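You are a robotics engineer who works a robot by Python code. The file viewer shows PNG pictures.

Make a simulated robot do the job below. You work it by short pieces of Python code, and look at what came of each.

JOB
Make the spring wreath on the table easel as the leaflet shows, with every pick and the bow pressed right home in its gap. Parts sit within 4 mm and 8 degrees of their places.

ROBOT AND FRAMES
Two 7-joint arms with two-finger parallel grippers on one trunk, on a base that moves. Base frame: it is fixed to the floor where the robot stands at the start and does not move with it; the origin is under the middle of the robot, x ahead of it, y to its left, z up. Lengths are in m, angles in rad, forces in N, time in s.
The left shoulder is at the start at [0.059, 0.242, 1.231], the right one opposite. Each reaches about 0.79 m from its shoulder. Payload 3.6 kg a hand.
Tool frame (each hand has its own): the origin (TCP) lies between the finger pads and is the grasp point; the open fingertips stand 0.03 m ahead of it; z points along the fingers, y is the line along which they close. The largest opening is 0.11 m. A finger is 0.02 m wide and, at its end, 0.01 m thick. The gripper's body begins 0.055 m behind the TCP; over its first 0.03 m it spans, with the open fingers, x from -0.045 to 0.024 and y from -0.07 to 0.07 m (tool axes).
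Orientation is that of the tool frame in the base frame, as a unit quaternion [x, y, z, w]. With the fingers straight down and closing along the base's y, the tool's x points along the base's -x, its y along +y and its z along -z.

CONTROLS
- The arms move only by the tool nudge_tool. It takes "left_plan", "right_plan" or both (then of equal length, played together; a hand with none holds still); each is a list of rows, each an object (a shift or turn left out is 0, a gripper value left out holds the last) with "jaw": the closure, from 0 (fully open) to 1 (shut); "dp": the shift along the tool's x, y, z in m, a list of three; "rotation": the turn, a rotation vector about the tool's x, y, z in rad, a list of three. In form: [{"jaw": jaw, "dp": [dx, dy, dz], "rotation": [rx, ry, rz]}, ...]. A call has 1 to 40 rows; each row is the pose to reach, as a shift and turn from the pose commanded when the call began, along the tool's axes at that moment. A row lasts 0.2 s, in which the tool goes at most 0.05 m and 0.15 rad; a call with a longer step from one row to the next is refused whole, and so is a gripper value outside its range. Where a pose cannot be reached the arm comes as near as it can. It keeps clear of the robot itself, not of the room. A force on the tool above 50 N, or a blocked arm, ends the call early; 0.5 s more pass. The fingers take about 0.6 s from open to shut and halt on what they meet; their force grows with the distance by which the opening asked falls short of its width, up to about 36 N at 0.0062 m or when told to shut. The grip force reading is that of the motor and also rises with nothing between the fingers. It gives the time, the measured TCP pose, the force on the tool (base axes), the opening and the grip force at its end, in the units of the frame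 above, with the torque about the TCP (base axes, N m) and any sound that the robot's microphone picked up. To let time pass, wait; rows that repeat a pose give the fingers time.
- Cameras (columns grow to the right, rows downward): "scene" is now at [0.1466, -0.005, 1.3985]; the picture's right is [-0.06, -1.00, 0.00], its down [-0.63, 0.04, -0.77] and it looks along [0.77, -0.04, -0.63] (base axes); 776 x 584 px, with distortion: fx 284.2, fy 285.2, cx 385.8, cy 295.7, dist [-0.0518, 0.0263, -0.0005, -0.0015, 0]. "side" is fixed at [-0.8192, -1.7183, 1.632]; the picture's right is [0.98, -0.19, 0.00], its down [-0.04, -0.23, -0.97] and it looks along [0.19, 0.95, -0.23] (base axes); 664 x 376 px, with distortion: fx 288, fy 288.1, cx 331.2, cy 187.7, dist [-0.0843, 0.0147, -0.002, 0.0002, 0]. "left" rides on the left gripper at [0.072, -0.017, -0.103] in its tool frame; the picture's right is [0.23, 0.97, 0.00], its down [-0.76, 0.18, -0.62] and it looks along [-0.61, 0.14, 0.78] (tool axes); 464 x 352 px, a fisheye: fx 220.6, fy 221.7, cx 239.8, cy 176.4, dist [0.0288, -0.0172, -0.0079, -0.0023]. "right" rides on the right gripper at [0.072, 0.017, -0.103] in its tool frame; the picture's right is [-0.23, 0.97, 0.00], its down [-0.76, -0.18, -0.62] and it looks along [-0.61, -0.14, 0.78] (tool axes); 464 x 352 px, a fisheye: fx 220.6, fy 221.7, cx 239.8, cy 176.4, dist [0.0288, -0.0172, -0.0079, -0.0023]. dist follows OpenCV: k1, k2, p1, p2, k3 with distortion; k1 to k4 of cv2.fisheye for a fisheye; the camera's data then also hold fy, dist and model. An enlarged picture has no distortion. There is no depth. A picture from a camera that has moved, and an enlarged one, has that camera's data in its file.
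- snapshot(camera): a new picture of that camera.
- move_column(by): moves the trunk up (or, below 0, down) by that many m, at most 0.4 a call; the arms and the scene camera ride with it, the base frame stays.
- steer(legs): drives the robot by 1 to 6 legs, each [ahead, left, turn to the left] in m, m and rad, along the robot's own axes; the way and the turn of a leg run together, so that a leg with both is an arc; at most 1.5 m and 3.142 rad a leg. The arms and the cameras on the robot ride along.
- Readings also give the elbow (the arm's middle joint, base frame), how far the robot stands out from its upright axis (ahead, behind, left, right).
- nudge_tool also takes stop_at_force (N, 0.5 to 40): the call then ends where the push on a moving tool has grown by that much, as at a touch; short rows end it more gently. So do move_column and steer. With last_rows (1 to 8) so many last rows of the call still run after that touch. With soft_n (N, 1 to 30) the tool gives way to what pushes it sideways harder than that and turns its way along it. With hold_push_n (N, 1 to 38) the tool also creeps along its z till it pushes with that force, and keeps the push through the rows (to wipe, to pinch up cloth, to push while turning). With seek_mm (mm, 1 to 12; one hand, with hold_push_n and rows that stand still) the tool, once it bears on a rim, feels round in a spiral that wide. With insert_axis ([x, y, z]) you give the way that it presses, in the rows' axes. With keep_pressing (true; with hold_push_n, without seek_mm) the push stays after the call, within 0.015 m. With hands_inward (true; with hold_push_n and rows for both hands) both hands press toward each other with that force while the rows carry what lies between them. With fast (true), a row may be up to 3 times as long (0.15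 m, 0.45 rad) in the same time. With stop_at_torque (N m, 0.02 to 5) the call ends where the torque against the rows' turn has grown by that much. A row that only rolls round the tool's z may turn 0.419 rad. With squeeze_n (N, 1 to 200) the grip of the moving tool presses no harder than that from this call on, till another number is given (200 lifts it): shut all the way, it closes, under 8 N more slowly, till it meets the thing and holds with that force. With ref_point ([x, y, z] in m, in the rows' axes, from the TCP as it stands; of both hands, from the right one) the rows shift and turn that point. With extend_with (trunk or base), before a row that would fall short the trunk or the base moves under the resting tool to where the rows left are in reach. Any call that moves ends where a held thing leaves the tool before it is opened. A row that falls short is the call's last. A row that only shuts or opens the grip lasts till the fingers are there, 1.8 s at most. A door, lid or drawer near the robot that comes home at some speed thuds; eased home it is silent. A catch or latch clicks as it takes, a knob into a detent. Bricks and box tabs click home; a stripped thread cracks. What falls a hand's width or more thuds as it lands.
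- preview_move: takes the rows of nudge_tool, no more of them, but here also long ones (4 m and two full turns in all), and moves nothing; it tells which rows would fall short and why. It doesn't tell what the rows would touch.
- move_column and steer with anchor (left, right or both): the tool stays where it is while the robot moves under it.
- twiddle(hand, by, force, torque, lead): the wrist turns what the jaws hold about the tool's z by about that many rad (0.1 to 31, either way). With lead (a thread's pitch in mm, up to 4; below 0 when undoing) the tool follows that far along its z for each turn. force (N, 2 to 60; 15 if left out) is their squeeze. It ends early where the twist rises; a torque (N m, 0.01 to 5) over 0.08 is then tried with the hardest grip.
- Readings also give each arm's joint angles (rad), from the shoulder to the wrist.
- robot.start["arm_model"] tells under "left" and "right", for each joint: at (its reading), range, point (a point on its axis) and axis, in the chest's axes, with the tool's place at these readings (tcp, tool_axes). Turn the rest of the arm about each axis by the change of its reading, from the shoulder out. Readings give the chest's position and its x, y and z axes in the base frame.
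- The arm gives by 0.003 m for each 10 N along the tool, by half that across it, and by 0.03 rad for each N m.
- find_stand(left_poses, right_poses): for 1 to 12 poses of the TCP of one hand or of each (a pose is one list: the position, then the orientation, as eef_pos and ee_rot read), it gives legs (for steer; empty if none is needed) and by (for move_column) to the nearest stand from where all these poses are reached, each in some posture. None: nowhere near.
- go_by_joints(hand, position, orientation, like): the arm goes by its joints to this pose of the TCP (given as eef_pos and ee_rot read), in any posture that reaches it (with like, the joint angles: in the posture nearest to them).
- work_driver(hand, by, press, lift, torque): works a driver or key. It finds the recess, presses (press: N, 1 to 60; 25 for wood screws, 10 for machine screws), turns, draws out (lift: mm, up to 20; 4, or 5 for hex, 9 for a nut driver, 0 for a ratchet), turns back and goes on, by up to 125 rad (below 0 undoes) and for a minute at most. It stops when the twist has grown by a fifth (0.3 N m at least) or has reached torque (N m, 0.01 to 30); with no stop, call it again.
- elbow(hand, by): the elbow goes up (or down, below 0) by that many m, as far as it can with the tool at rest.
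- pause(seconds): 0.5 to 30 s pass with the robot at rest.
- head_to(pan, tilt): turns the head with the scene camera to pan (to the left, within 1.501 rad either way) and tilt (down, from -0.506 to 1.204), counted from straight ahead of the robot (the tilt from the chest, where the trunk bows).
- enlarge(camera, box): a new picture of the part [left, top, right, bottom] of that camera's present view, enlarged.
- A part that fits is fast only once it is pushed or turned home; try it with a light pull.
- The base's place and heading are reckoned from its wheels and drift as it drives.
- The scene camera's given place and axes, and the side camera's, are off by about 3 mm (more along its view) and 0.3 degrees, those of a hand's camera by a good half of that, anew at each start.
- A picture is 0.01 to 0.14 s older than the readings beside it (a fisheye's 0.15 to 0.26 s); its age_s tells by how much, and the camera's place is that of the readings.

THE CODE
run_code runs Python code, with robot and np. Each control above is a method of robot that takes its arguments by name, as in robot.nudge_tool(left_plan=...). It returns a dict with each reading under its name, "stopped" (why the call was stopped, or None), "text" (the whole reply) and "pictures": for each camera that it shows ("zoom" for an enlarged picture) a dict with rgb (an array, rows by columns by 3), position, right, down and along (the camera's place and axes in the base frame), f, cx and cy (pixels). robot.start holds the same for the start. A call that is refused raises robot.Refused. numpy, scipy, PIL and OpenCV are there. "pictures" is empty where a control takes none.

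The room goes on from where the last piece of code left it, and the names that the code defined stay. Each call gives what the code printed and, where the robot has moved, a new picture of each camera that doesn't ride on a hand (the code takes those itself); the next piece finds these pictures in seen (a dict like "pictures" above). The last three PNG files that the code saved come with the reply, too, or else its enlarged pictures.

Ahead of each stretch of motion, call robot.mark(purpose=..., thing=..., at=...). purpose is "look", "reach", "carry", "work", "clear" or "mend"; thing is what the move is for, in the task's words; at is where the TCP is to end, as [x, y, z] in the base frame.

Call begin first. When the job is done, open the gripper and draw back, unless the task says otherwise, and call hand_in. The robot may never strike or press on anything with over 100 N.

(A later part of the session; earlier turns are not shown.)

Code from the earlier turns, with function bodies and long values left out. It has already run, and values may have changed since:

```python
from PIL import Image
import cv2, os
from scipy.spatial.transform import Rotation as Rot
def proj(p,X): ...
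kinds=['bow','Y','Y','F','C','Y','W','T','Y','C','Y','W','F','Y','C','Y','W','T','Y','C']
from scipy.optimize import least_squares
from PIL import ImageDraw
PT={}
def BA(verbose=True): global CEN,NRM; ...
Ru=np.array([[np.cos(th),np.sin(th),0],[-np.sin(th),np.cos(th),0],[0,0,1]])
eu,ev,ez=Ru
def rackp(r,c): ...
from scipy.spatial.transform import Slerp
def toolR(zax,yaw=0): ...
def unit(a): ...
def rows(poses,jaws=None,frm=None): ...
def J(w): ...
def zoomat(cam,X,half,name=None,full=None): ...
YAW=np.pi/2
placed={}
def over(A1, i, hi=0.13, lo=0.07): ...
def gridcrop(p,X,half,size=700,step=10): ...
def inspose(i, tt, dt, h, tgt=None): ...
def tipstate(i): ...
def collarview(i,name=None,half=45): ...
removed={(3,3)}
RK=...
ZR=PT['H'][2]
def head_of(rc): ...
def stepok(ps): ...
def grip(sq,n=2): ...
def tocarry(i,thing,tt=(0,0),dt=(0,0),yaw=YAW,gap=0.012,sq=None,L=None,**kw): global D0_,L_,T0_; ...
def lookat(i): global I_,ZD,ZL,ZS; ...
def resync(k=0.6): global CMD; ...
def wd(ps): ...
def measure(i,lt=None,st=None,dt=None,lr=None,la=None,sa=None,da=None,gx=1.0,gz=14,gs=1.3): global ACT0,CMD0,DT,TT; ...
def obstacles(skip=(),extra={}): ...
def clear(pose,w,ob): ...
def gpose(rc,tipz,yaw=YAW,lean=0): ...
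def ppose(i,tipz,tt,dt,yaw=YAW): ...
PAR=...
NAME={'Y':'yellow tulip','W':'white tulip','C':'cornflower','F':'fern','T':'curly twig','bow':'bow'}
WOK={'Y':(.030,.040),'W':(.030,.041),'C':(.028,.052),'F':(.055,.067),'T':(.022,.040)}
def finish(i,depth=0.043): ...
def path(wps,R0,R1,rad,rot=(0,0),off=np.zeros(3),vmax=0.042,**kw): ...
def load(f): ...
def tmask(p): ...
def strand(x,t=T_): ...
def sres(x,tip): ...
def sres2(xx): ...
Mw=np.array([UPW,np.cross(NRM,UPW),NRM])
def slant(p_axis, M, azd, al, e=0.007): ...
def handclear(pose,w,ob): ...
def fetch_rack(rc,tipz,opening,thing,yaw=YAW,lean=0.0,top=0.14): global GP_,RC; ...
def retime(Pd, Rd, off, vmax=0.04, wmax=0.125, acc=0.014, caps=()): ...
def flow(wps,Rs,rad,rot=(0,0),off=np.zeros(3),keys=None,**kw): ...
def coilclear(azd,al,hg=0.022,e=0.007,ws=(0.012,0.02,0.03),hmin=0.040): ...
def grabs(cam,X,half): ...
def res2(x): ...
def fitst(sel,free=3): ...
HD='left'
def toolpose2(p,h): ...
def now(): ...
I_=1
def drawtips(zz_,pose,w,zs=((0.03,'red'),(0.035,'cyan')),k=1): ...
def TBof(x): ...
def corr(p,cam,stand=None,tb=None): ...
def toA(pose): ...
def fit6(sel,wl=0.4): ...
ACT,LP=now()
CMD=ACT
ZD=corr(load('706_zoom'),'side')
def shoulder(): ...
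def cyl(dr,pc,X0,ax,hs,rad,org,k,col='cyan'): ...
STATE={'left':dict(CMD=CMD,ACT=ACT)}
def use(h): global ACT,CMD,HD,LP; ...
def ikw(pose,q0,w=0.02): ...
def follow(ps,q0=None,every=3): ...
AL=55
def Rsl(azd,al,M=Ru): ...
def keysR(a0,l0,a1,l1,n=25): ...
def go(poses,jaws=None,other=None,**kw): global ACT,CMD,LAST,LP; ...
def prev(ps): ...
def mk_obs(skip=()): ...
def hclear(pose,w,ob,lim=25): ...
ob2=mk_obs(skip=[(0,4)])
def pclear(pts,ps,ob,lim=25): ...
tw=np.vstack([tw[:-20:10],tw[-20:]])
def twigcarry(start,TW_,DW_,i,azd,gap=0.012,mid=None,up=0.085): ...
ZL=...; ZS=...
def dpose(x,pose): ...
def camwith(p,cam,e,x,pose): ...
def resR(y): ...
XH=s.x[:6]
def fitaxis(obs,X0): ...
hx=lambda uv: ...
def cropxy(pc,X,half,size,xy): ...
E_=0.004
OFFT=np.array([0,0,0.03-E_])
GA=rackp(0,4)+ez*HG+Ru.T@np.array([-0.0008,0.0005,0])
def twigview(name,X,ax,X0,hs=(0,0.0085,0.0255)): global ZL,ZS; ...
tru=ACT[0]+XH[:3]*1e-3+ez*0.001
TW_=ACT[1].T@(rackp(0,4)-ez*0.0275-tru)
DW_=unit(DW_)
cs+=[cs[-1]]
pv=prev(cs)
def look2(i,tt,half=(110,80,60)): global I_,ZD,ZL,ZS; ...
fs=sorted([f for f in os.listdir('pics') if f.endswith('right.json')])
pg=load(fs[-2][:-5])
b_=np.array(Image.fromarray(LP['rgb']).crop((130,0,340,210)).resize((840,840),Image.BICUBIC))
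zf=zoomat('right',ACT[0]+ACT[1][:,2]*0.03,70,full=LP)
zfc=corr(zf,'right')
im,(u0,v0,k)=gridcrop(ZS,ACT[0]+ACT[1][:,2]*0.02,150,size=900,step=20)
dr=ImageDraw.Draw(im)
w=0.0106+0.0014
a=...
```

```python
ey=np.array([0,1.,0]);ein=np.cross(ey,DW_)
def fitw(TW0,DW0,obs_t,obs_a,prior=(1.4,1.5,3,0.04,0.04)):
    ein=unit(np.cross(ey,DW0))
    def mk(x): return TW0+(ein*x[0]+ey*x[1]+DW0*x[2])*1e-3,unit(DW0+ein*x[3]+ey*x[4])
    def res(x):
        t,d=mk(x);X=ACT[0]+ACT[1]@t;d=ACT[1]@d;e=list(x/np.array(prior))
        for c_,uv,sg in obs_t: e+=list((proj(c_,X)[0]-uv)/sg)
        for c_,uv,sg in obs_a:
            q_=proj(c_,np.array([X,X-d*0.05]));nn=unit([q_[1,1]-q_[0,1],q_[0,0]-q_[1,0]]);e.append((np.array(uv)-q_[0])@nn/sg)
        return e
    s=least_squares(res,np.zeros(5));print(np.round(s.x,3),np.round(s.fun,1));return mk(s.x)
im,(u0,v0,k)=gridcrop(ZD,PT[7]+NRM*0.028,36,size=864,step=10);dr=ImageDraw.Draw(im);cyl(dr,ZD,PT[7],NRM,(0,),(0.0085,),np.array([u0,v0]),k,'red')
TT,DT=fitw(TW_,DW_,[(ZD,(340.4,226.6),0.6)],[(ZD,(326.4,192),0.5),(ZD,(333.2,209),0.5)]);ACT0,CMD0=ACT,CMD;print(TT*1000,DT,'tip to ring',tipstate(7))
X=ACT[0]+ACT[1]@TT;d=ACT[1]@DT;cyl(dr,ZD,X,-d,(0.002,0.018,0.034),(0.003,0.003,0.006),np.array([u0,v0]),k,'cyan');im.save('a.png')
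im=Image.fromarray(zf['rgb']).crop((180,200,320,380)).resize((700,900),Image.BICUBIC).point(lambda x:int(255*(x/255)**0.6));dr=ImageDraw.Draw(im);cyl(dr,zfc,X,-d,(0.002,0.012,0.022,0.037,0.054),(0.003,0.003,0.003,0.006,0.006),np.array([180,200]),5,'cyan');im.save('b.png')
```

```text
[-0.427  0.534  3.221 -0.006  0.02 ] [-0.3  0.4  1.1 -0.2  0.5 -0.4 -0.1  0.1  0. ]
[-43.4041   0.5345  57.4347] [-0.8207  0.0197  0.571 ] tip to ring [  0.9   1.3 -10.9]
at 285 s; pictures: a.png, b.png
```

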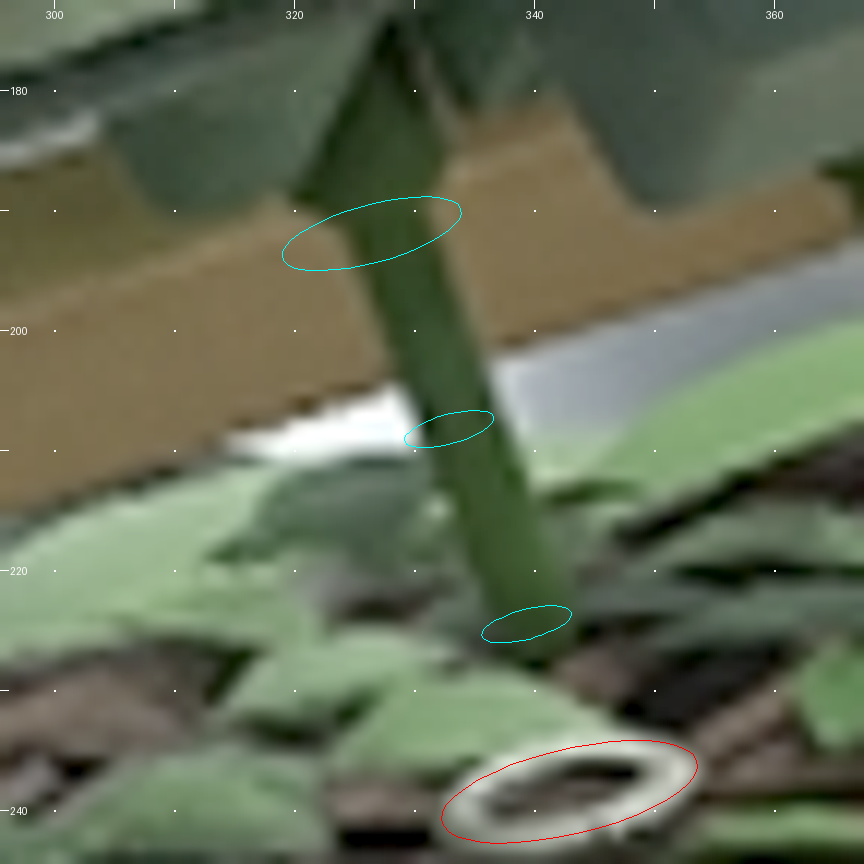

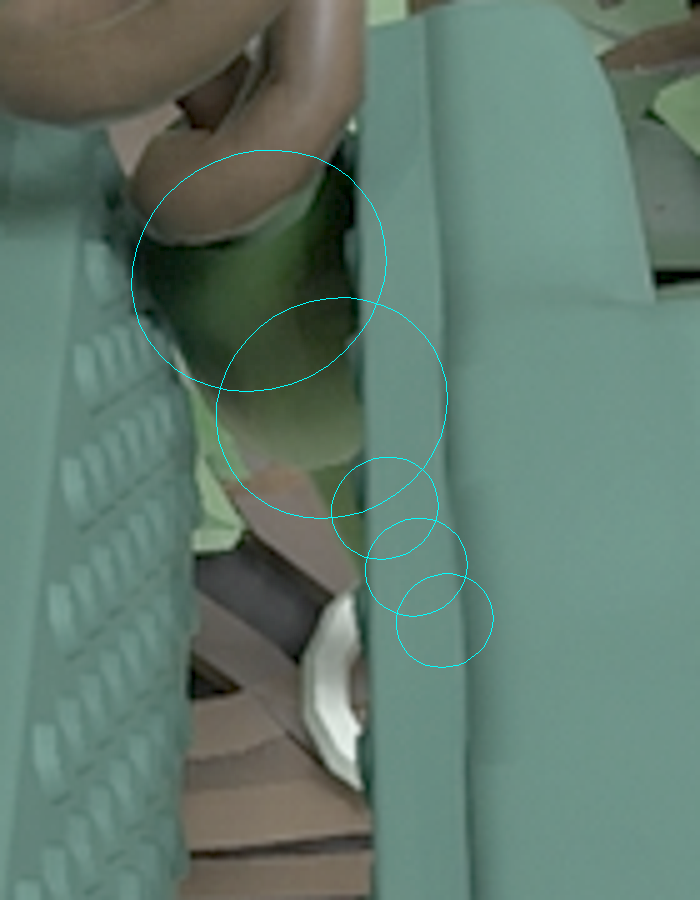

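```python
TT=TT+ein*0.0007+DT*0.0007;DT=unit(DT-ey*0.01);print(tipstate(7))
def feed(i,h1,stop,h0=None,step=0.005):
    global CMD
    ps=[]
    if h0 is None:
        hh=-tipstate(i)[2]/1000;pa=inspose(i,TT,DT,min(0.006,hh-0.003));ps=[((CMD[0]+pa[0])/2,Slerp([0,1],Rot.from_matrix([CMD[1],pa[1]]))(0.5).as_matrix()),pa];h0=0.002
    ps+=[inspose(i,TT,DT,h) for h in np.linspace(h0,h1,int(np.ceil((h0-h1)/step))+1)]
    pv=prev(ps)
    if not pv.startswith('every'): print(pv);return None
    robot.mark(purpose='work',thing=NAME[kinds[i]],at=[float(x) for x in inspose(i,TT,DT,-0.034)[0]])
    r=go(ps,stop_at_force=stop);Rw_=toolR(-NRM,YAW);F=np.array(r[HD+'_ft_force']);T=np.array(r[HD+'_torque'])-np.cross(ACT[1]@(TT-DT*tipstate(i)[2]/2000),F)
    print('state',tipstate(i),'F',np.round(Rw_.T@F,1),'M at stem',np.round(Rw_.T@T,2))
    if r['stopped']: CMD=inspose(i,TT,DT,-tipstate(i)[2]/1000)
    return r
resync(0.0);r=feed(7,-0.020,6);look2(7,TT-DT*0.02)
```

```text
[  1.6   1.3 -10.2]
t 287.2 rows 8 stopped None err [-0.7  0.1  2. ] [8.1 0.3 2.1] F [2.0, 1.5, 2.1] T [0.11, -0.1, 0.08] w 0.0106 26.1 q [1.487, 0.405, -1.703, 1.716, -1.745, 0.496, -0.798] ["right joints allow a turn about the tool's z of: [4.712, -2.269]"]
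state [-0.5 -0.6 17.7] F [ 2.2  2.  -1.4] M at stem [ 0.07 -0.   -0.07]
expected tip [[233.3089 237.1084]] [[405.0794 321.532 ]] [[341.7786 218.5763]] ring [[239.297 237.734]] [[404.1431 321.7981]] [[342.9208 220.4755]]
at 287 s; pictures: scene, side, a.png
```

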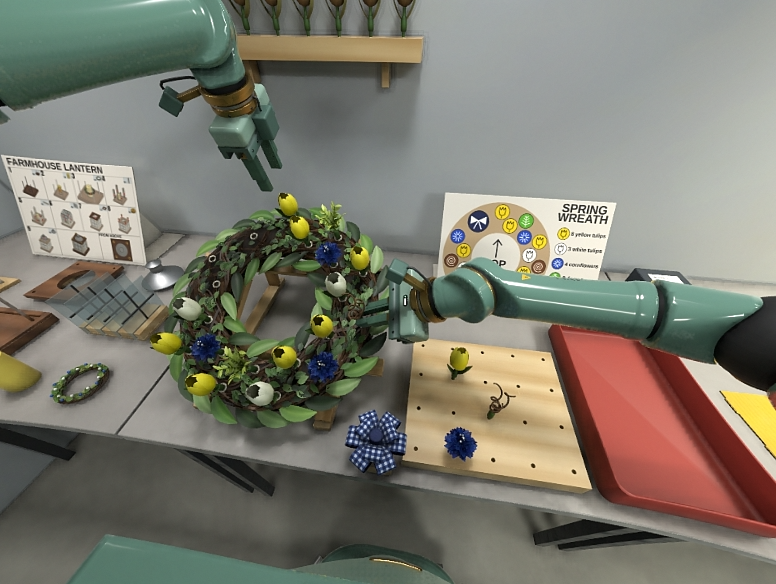

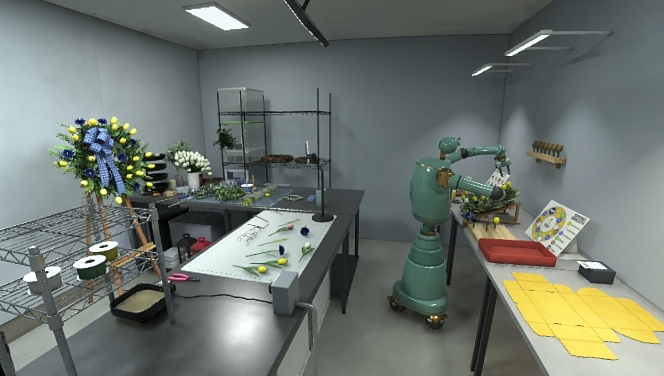

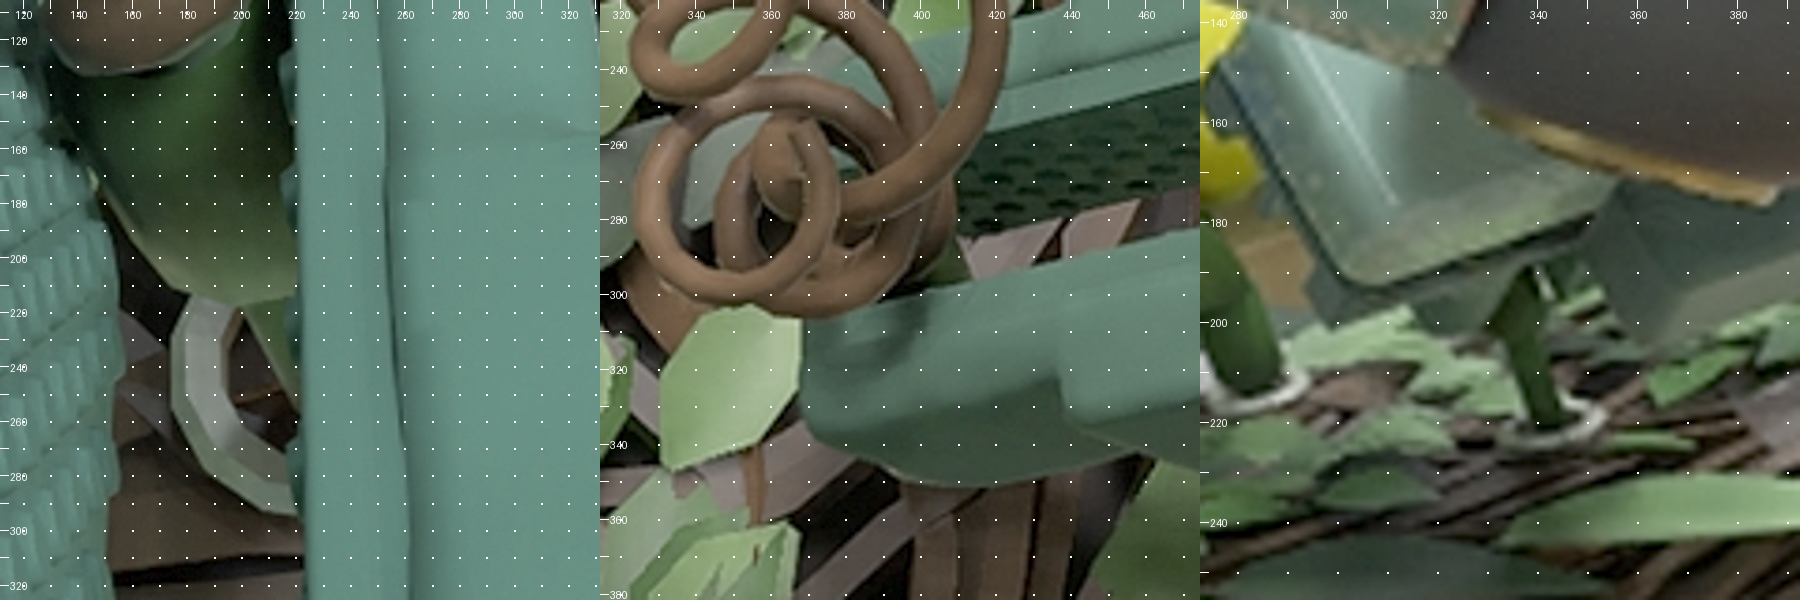

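```python
Rw_=toolR(-NRM,YAW)
def press(i,h0,h1,d0,d1,stop,step=0.005):
    global CMD
    hs=np.linspace(h0,h1,int(np.ceil((h0-h1)/step))+1)[1:];ps=[]
    for h,t in zip(hs,np.linspace(0,1,len(hs))):
        d=np.array(d0)+(np.array(d1)-d0)*t;ps.append(inspose(i,TT,DT,h,tgt=PT[i]+Rw_@np.r_[d,0]*1e-3))
    r=go(ps,stop_at_force=stop);F=np.array(r[HD+'_ft_force']);T=np.array(r[HD+'_torque'])-np.cross(ACT[1]@(TT-DT*tipstate(i)[2]/2000),F)
    print('state',tipstate(i),'F',np.round(Rw_.T@F,1),'M at stem',np.round(Rw_.T@T,2));return r
r=press(7,-0.020,-0.043,(0.7,0.7),(1.6,0.7),25);look2(7,TT-DT*0.034,half=(110,80,40))
```

```text
t 288.5 rows 5 stopped None err [-2.5 -0.8  6.3] [12.5 -2.6  5.4] F [-6.2, 0.7, 14.8] T [0.29, -0.1, 0.12] w 0.0106 25.5 q [1.442, 0.387, -1.695, 1.649, -1.679, 0.485, -0.908] ["right joints allow a turn about the tool's z of: [4.712, -2.094]", 'heard: snap']
state [ 0.5  0.4 36. ] F [ -1.9   0.6 -15.9] M at stem [0.01 0.05 0.01]
expected tip [[233.6557 242.9115]] [[404.4452 319.7735]] [[344.2544 222.3067]] ring [[227.0252 237.4067]] [[403.3612 319.5639]] [[342.9208 220.4755]]
at 289 s; pictures: scene, side, a.png
```

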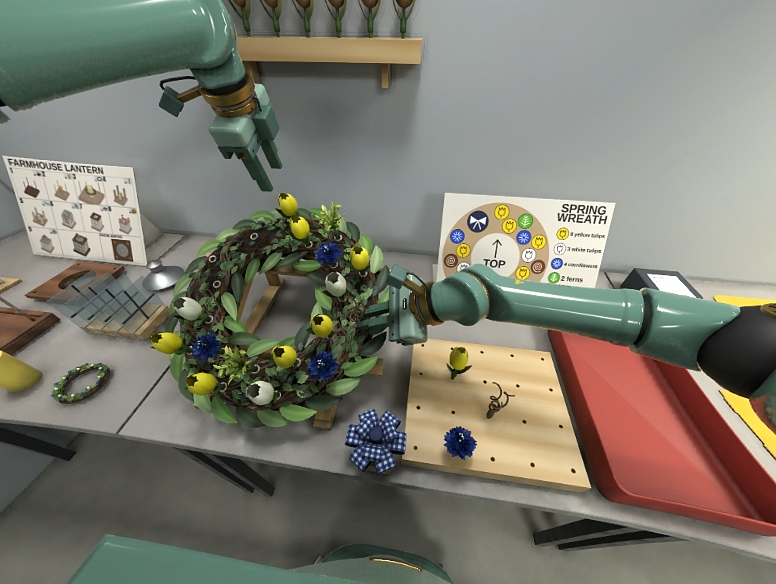

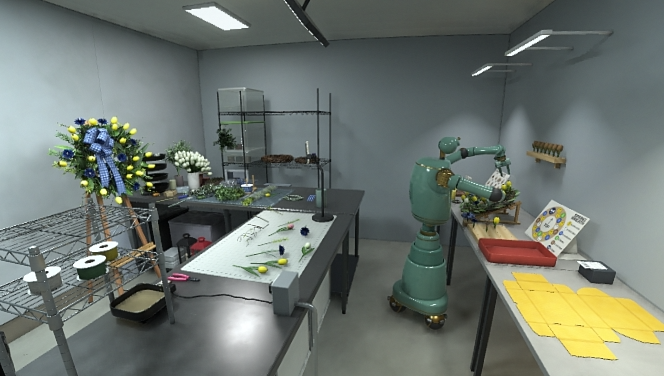

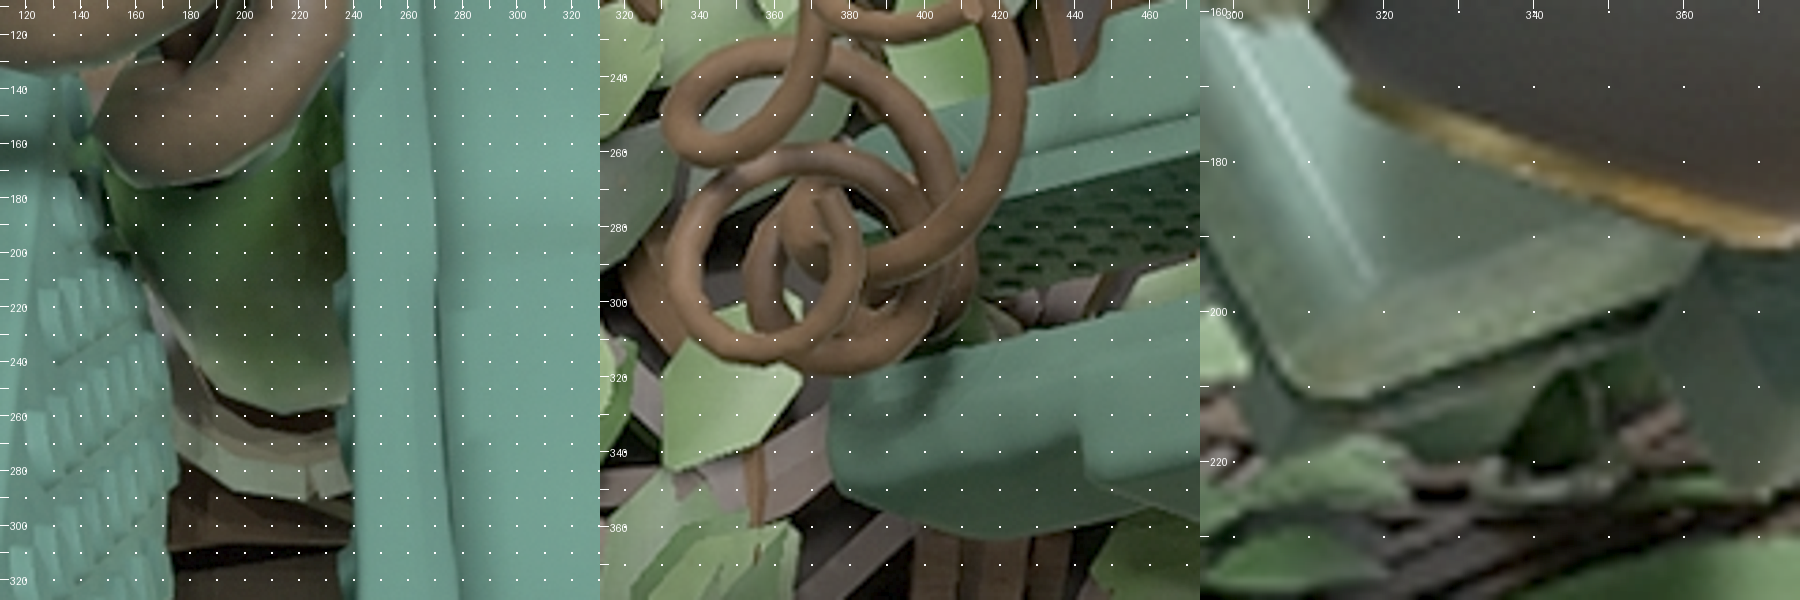

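```python
r=press(7,-0.043,-0.046,(1.4,0.7),(1.4,0.7),12,step=0.003)
if 'pop' not in r['text']:
    F=np.array(r['right_ft_force'])@NRM;p_=(CMD[0]+NRM*max(0,(F-5)/2.2)*1e-3-Rw_@np.array([0.0008,0,0]),CMD[1])
    robot.mark(purpose='clear',thing='curly twig',at=[float(x) for x in p_[0]-p_[1][:,2]*0.08])
    r=go([p_,p_],[None,J(0.034)]);placed[7]='T';look2(7,TT-DT*0.036,half=(110,80,40))
```

```text
t 289.4 rows 2 stopped None err [-4.5 -0.3  7.9] [17.5 -0.9  7.1] F [-7.8, 3.2, 16.8] T [0.37, -0.1, 0.16] w 0.0107 24.8 q [1.433, 0.387, -1.688, 1.642, -1.662, 0.485, -0.934] ["right joints allow a turn about the tool's z of: [4.712, -2.094]"]
state [ 1.1 -0.9 36.6] F [ -0.2  -0.9 -18.8] M at stem [-0.04 -0.02  0.03]
t 290.2 rows 2 stopped None err [1.6 0.8 1.7] [-0.1 -3.5  0.1] F [0.3, 0.4, -0.4] T [0.0, 0.02, 0.01] w 0.0335 0.1 q [1.447, 0.384, -1.702, 1.646, -1.7, 0.489, -0.887] ["right joints allow a turn about the tool's z of: [4.712, -2.094]"]
expected tip [[236.9333 243.2953]] [[405.6859 323.1082]] [[337.1315 222.5536]] ring [[214.7863 237.4869]] [[403.8122 327.4552]] [[333.3208 220.4755]]
at 290 s; pictures: scene, side, a.png
```

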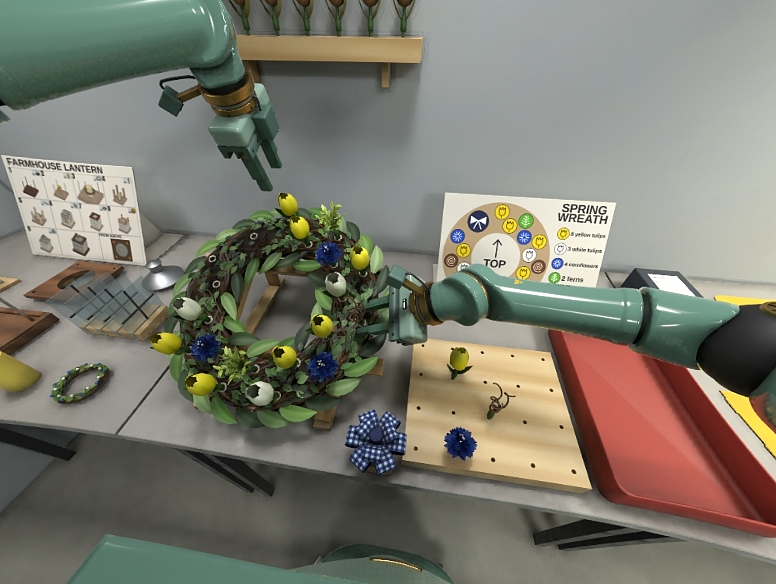

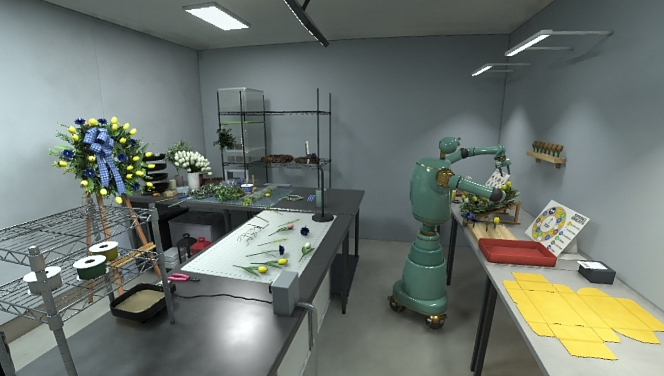

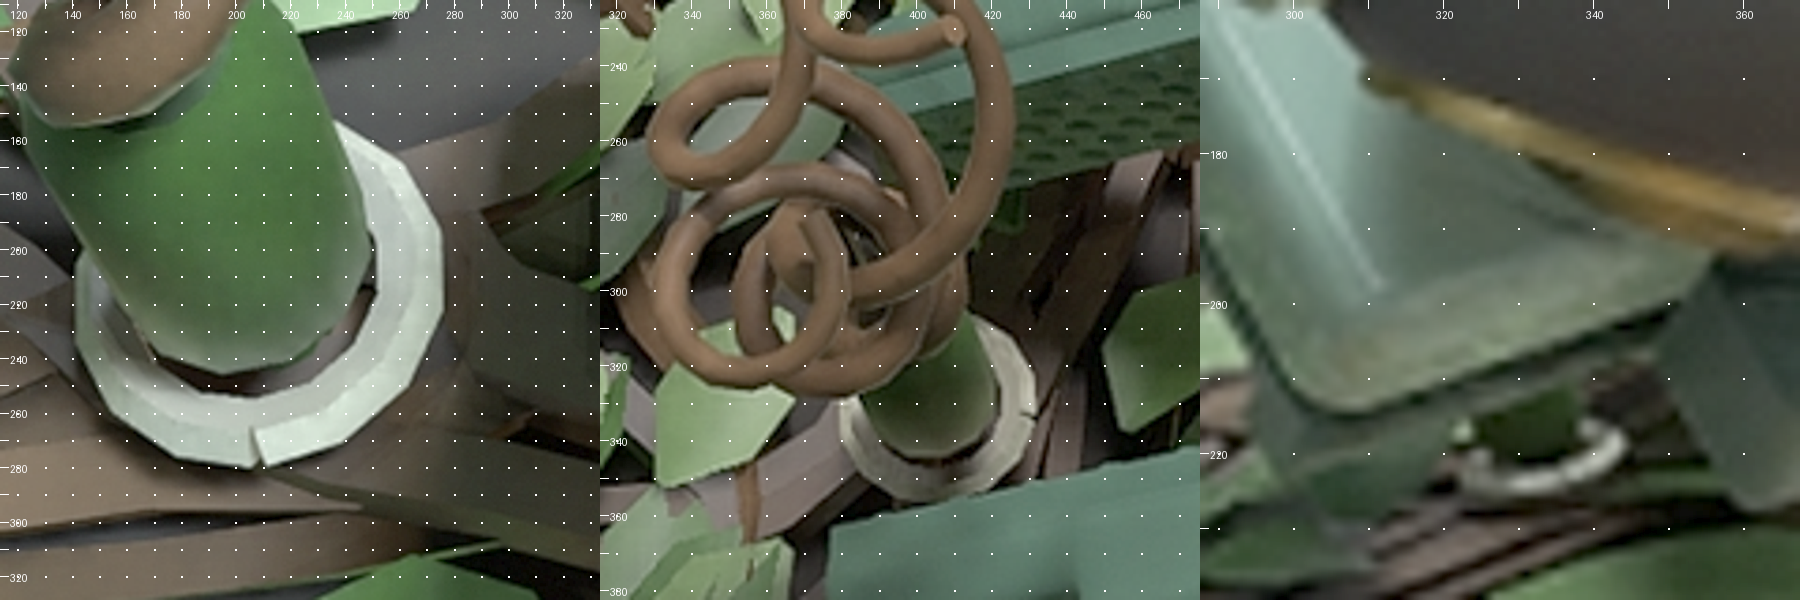

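```python
def seat(i,kd,yaw=YAW):
    tz,wo,wr,_,ln,tt,dt=PAR[kd];return ppose(i,tz,tt,dt,yaw)
for yaw in (np.pi/2,np.pi/2+0.25,np.pi/2-0.25):
    print('yaw',round(yaw,2),'C19 first',clear(seat(19,'C',yaw),0.059,obstacles()),'then Y18',clear(seat(18,'Y',yaw),0.047,obstacles(extra={19:'C'})),'| Y18 first',clear(seat(18,'Y',yaw),0.047,obstacles()),'then C19',clear(seat(19,'C',yaw),0.059,obstacles(extra={18:'Y'})))
t0=CMD[0]+CMD[1]@OFFT;z_=CMD[1][:,2]
PARK=np.array([0.62,-0.10,1.10])@Ru
rp=flow([t0,t0-z_*0.16,PARK],[CMD[1],CMD[1]],[(0.09,0.12)],off=OFFT,caps=[(0,0.025,0.014)])
ob=mk_obs();print(len(rp),wd(rp),prev(rp),[(k,hclear(p_,0.034,ob)) for k,p_ in enumerate(rp) if hclear(p_,0.034,ob)]);print(np.round([Ru@p_ for p_,R_ in rp],3))
```

```text
yaw 1.57 C19 first {} then Y18 {19: 6.6} | Y18 first {} then C19 {18: 5.3}
yaw 1.82 C19 first {} then Y18 {19: 12.2} | Y18 first {} then C19 {}
yaw 1.32 C19 first {} then Y18 {19: 4.2} | Y18 first {} then C19 {18: -0.4}
19 (np.float64(0.363), np.float64(0.476)) every row is in reach [(0, {7: 8.8}), (1, {7: 8.8}), (2, {7: 16.2})]
[[ 0.706  0.409  1.003]
 [ 0.704  0.398  1.011]
 [ 0.702  0.384  1.021]
 [ 0.698  0.359  1.038]
 [ 0.692  0.327  1.057]
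 [ 0.686  0.292  1.072]
 [ 0.68   0.256  1.083]
 [ 0.674  0.219  1.091]
 [ 0.668  0.181  1.096]
 [ 0.661  0.143  1.098]
 [ 0.655  0.105  1.101]
 [ 0.648  0.068  1.103]
 [ 0.642  0.03   1.105]
 [ 0.636 -0.008  1.108]
 [ 0.629 -0.046  1.11 ]
 [ 0.624 -0.078  1.112]
 [ 0.62  -0.101  1.113]
 [ 0.617 -0.116  1.114]
 [ 0.617 -0.121  1.115]]
at 290 s; pictures: scene, side
```

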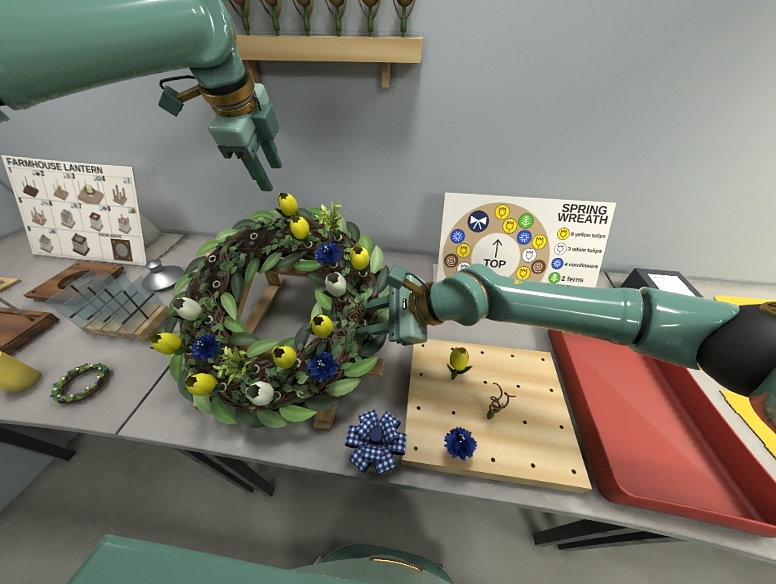

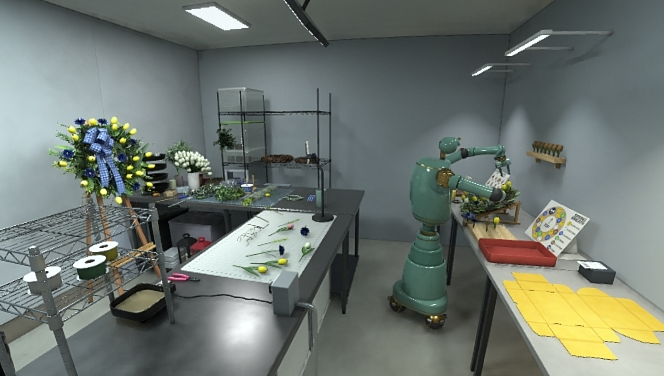

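```python
RP=rp;use('left');print(Ru@(ACT[0]-CMD[0])*1000)
def gpose2(rc):
    tz,wo,wr,yaw,ln,tt,dt=PAR[RK[rc]];return gpose(rc,tz,yaw,ln)
rc=(2,1);g,Rg=gpose2(rc);off=np.array([0,0,0.03]);t0=CMD[0]+CMD[1]@off;t1=g+Rg@off;A1=t1-Rg[:,2]*(ZR+0.135-t1[2])
w=[t0]+over(A1,1,hi=0.14,lo=0.14)[::-1][1:]+[t1];print(np.round([Ru@x for x in w],3))
ps=flow(w,[CMD[1],Rg],[0.10]*(len(w)-3)+[(0.07,0.045)],rot=(0.02,0.07),off=off,caps=[(-0.04,0,0.018)])
dl=6;lp=[CMD]*dl+ps;N=max(len(lp),len(RP));lp+=[lp[-1]]*(N-len(lp));rp=RP+[RP[-1]]*(N-len(RP))
ob=mk_obs();print(N,wd(lp),stepok(lp),[(k,hclear(p_,0.051,ob,15)) for k,p_ in enumerate(lp) if hclear(p_,0.051,ob,15)])
def axpts(po): return np.array([po[0]+po[1]@[x_,0,z_] for x_,z_ in ((0,0.03),(0,-0.05),(0,-0.12),(0,-0.19),(0.08,-0.11))])
print('hands apart',round(min(np.linalg.norm(axpts(a)[:,None]-axpts(b_)[None],axis=2).min() for a,b_ in zip(lp,rp)),3))
pv=robot.preview_move(left_plan=rows(lp),right_plan=rows(rp,frm=STATE['right']['CMD']))['text'];print(pv)
if pv.startswith('every'):
    robot.mark(purpose='reach',thing='yellow tulip',at=[float(x) for x in g]);RC=rc;GP_=g
    r=go(lp,[None]*dl+[J(0.051)]*(N-dl),other=(rp,None));print('elbow',Ru@np.array(r['left_elbow']),Ru@np.array(r['right_eef_pos']))
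    zoomat('left',head_of(RC)-ez*0.02,80,full=LP,name='b.png');collarview(7,'c.png')
    ZS=corr(zoomat('scene',head_of(RC),(65,49)),'scene');drawtips(ZS,ACT,0.051,zs=((0.03,'red'),)).save('a.png')
```

```text
[-1.2032  0.9822 -0.8421]
[[0.857 0.623 1.19 ]
 [0.749 0.364 1.139]
 [0.699 0.241 0.986]
 [0.694 0.241 0.905]]
24 (np.float64(0.478), np.float64(0.546)) (np.float64(0.0396), 0.052) [(20, {(2, 1): 10.1}), (21, {(2, 1): 6.9}), (22, {(2, 1): 6.7}), (23, {(2, 1): 6.7})]
hands apart 0.315
every row is in reach
t 295.4 rows 24 stopped None err [-0.2 -0.6 -0.6] [-1.6  3.  -1.6] F [-0.9, 0.2, -0.5] T [0.02, 0.01, -0.01] w 0.0512 0.0 q [1.634, -0.194, -1.983, 1.045, 2.232, -1.445, 0.042] ["left joints allow a turn about the tool's z of: [3.142, -3.316]", "right joints allow a turn about the tool's z of: [5.585, -0.349]"]
elbow [0.5903 0.4889 1.2287] [ 0.6162 -0.1172  1.1196]
at 295 s; pictures: scene, side, b.png, c.png, a.png
```

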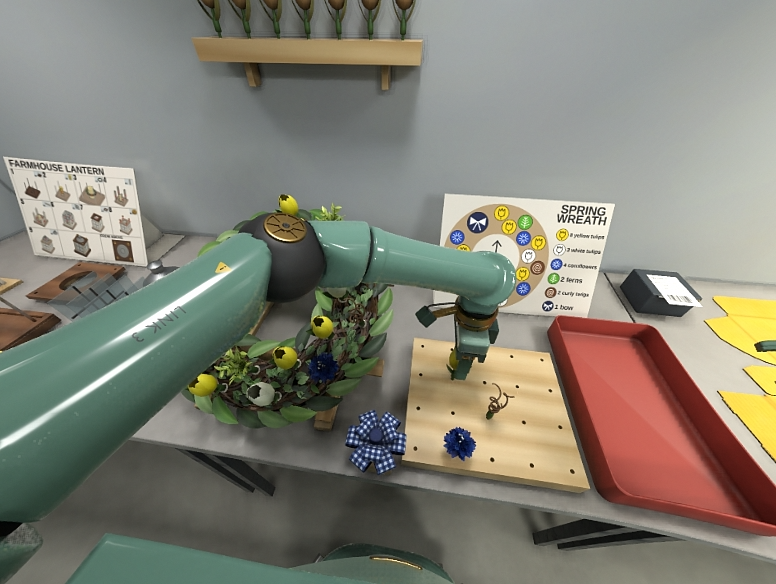

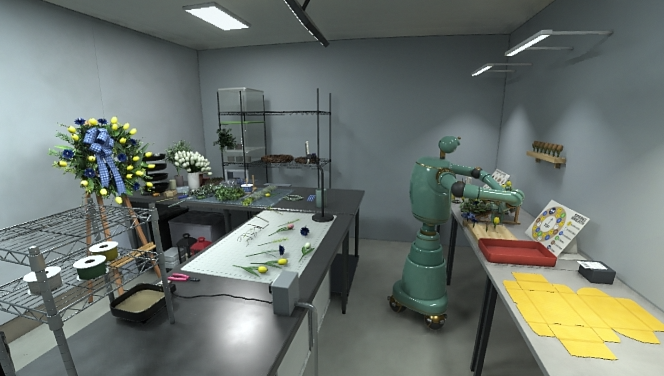

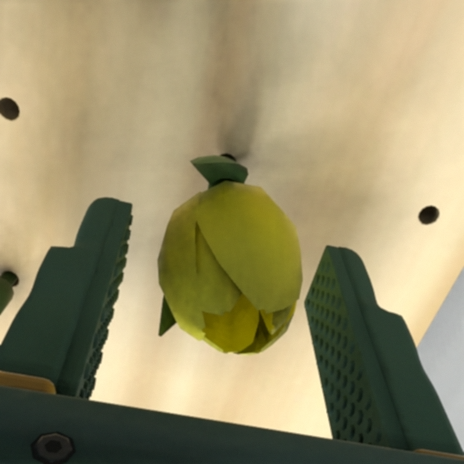

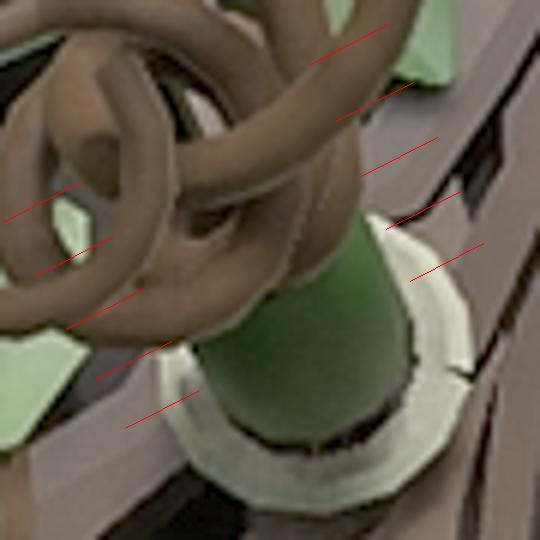

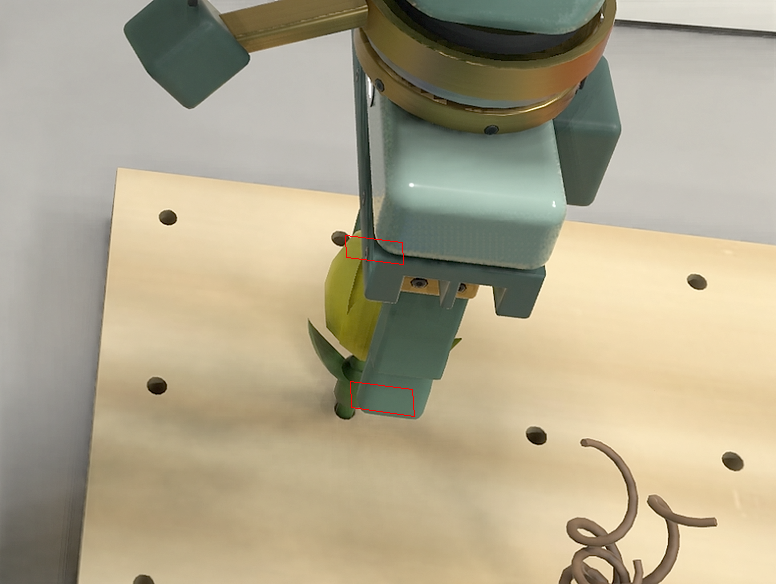

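```python
p_=(CMD[0]+ev*0.0024,CMD[1]);r=go([p_,p_],[1.0,1.0],squeeze_n=20);zoomat('left',head_of(RC)-ez*0.02,80,full=LP,name='b.png')
tz,wo,wr,yaw,ln,tt,dt=PAR['Y']
if WOK['Y'][0]<r['left_gripper_width']<WOK['Y'][1] and np.linalg.norm(r['left_torque'])<0.2:
    if tocarry(18,'yellow tulip',tt=tt,dt=dt,yaw=yaw,gap=0.012): lookat(18);resync(0.6)
```

```text
t 296.4 rows 2 stopped None err [-0.3 -1.7  1.3] [-0.4  3.7 -1.2] F [-2.2, 0.5, 0.9] T [0.11, 0.17, -0.03] w 0.0341 10.2 q [1.665, -0.19, -2.012, 1.072, 2.26, -1.421, 0.038] ["left joints allow a turn about the tool's z of: [3.142, -3.316]"]
at 296 s; pictures: scene, side, b.png
```

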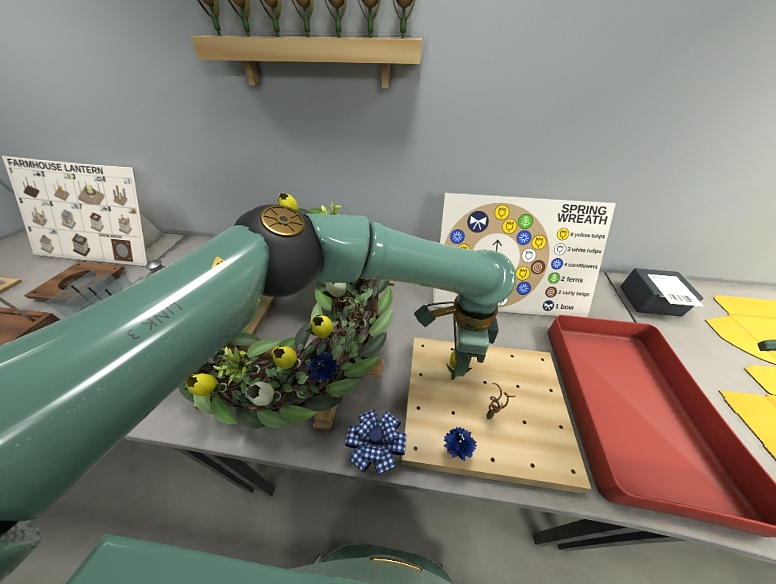

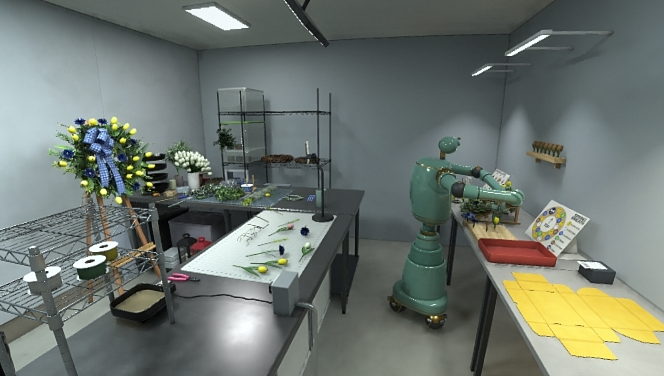

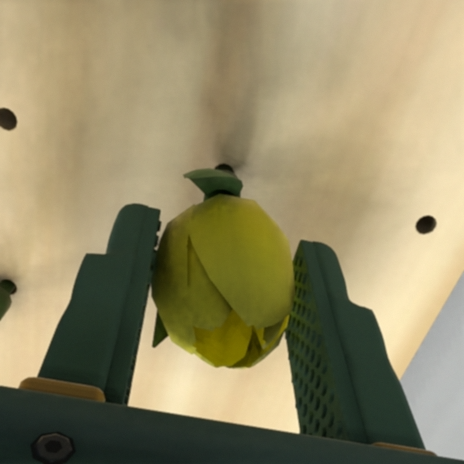

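```python
CMD=(CMD[0]+0.5*(ACT[0]-CMD[0])-eu*0.0005,CMD[1])
if tocarry(18,'yellow tulip',tt=tt,dt=dt,yaw=yaw,gap=0.012): lookat(18);resync(0.6)
```

```text
bend 0.0 wrist (np.float64(0.363), np.float64(0.543)) step (np.float64(0.0397), 0.038)
t 301.8 rows 26 stopped None err [ 0.6  0.3 -2.1] [-1.   0.5 -0.6] F [0.6, 0.4, 0.9] T [0.01, 0.0, 0.05] w 0.0333 20.4 q [2.084, 1.37, -1.923, 1.855, 1.96, -1.531, -0.623] ["left joints allow a turn about the tool's z of: [2.269, -3.665]"]
elbow [0.3802 0.8782 1.2724]
expected tip [[230.5753 252.1781]] [[448.7411 331.2266]] [[338.4058 219.5202]] ring [[234.8003 236.2303]] [[466.1752 341.1672]] [[342.0746 228.3991]]
at 302 s; pictures: scene, side, a.png
```

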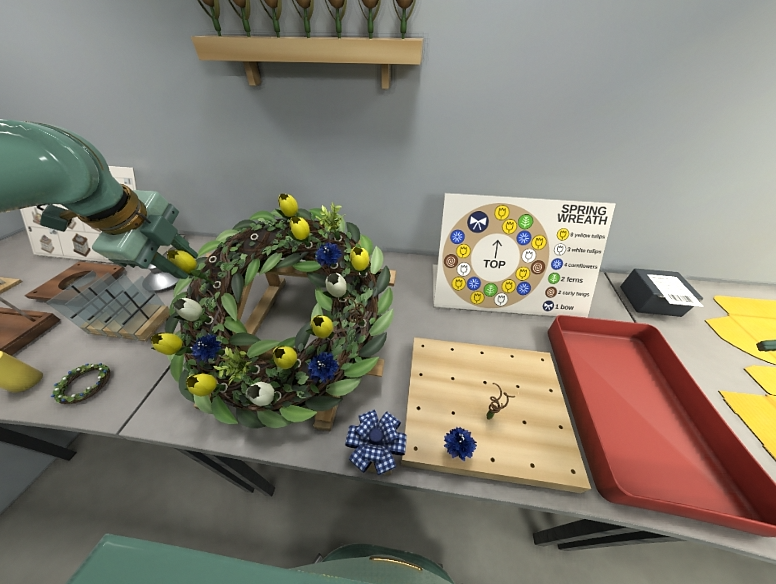

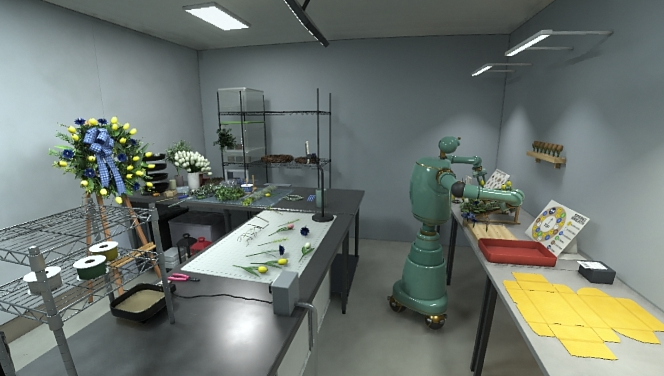

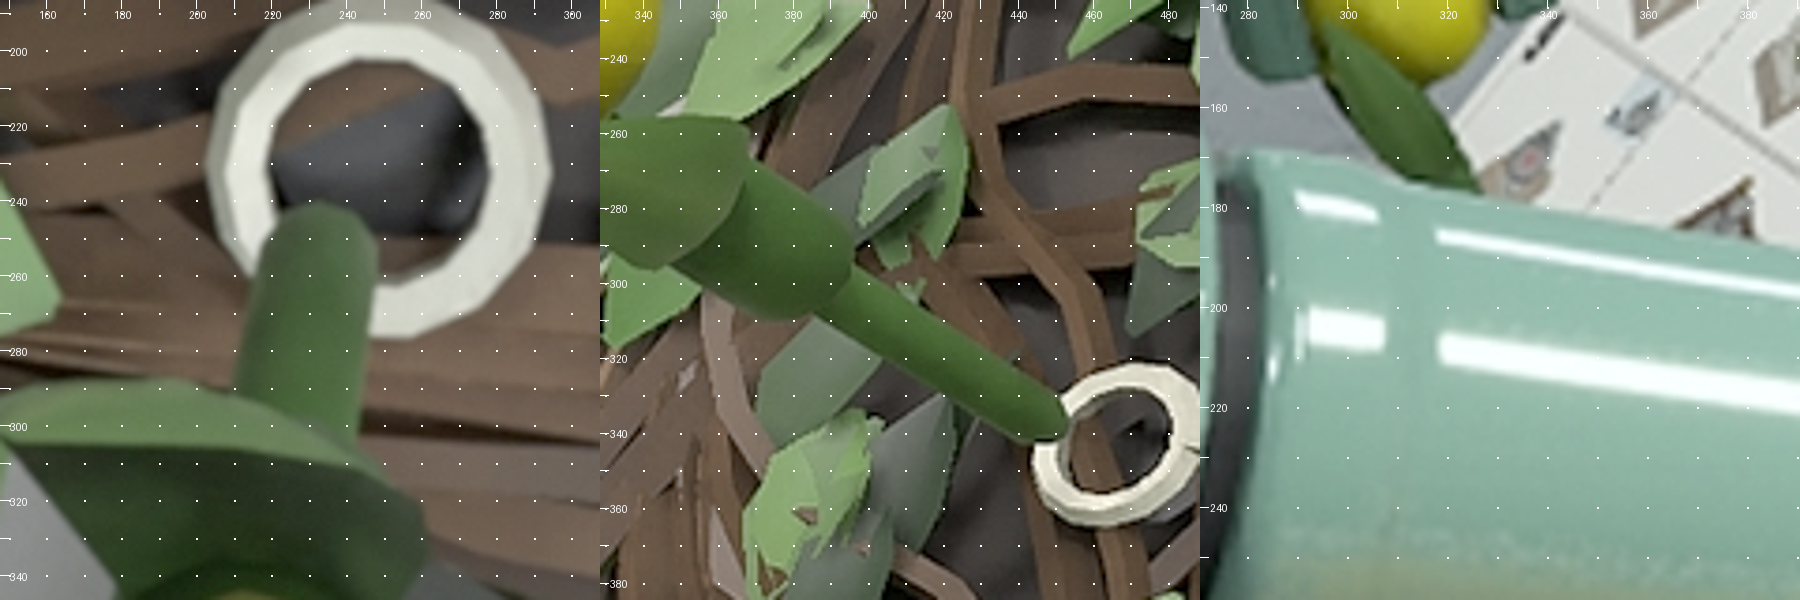

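```python
def shiftcam(c,uv,X):
    sh=np.array(uv)-proj(c,X)[0];c=dict(c);c['cx']=c['cx']+sh[0];c['cy']=c['cy']+sh[1];print('shift',sh);return c
ZS=shiftcam(ZS,(467.2,343.2),PT[18])
measure(18,lt=(233,249.5),st=(451.7,338.7),lr=(248.4,232),la=[(227.5,288)],sa=[(391.2,302.4),(421.9,321.1),(371.2,288.5)])
ts=tipstate(18)
if np.hypot(ts[0],ts[1])<5.5 and abs(DT[1]-0.07)<0.04 and ts[2]<-6: print(finish(18))
```

```text
shift [1.0248 2.0328]
ring shift px [13.5997 -4.2303]
tip [  0.3   2.2 115. ] lean [-0.013  0.072] L 114.2 res [ 0.3  0.5  0.   0.1  0.2  0.9 -0.1  0.1  1.   0.7 -0.4]
tip to ring [-0.9 -2.2 -9.2]
t 304.6 rows 12 stopped None err [-3.5 -0.7  7.2] [5.4 2.4 2.4] F [-5.2, 4.5, 13.1] T [0.16, 0.12, 0.06] w 0.0332 19.7 q [1.972, 1.299, -1.941, 1.784, 1.852, -1.398, -0.648] ["left joints allow a turn about the tool's z of: [2.269, -3.665]", 'heard: snap']
state [ 0.  -0.4 34.1] push 14.6
(array([  2.3,  -1.8, -14.5]), array([ 0.02, -0.12, -0.02]))
t 305.3 rows 2 stopped None err [-1.1 -0.6 -0.6] [-2.5  3.7  2.5] F [0.3, -0.4, 0.2] T [-0.03, 0.01, 0.0] w 0.047 0.0 q [1.97, 1.304, -1.937, 1.789, 1.857, -1.396, -0.651] ["left joints allow a turn about the tool's z of: [2.269, -3.665]"]
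True
at 305 s; pictures: scene, side, col.png
```

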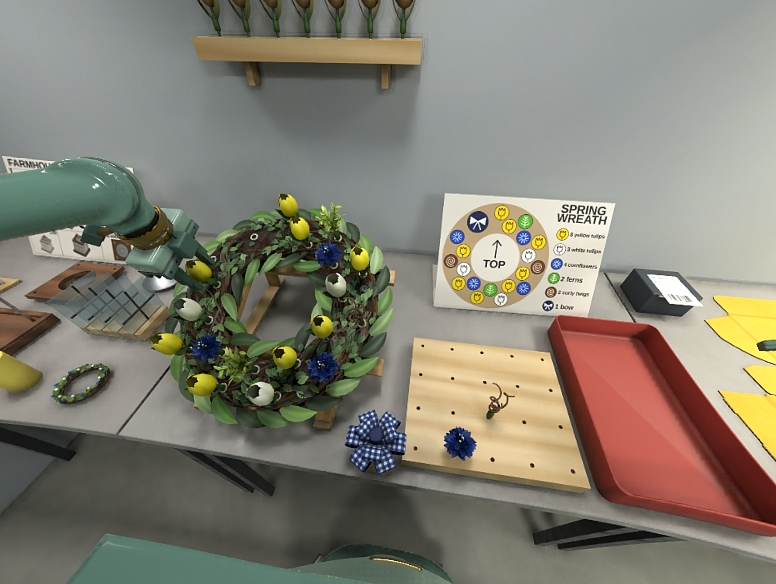

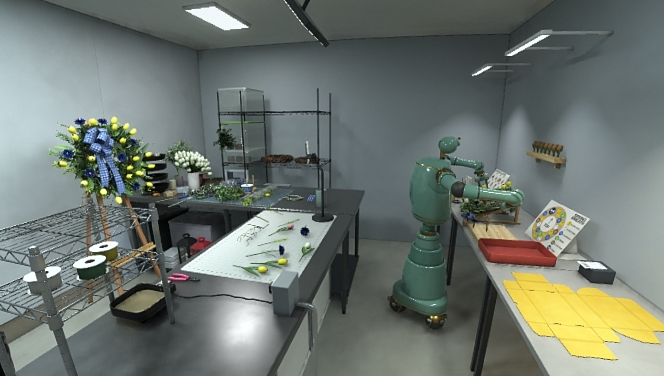

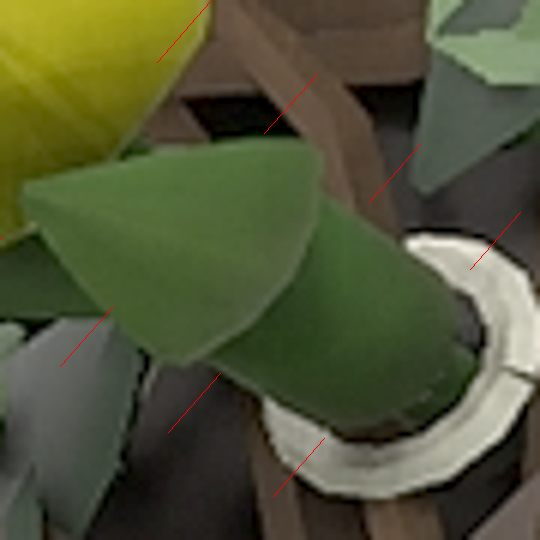

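```python
S_=robot.snapshot(camera='scene')['pictures']['scene']
def collar2(i,size=480,half=42,sh=(1,2)):
    z=zoomat('scene',PT[i]+NRM*0.02,(65,49),full=S_);zc=corr(z,'scene');zc['cx']+=sh[0];zc['cy']+=sh[1]
    im,(u0,v0,k)=gridcrop(zc,PT[i]+NRM*0.007,half,size=size,step=1000);dr=ImageDraw.Draw(im);o=np.array([u0,v0])
    cyl(dr,zc,PT[i],NRM,(0,),(0.0085,),o,k,'red');cyl(dr,zc,PT[i],NRM,(0.002,),(0.006,),o,k,'cyan');dr.text((5,5),f'{i} {kinds[i]}',fill='yellow');return np.array(im)
ims=[collar2(i) for i in (18,16,15,13,2,5,6,8)];Image.fromarray(np.vstack([np.hstack(ims[:4]),np.hstack(ims[4:])])).save('a.png')
```

```text
at 305 s; pictures: a.png
```

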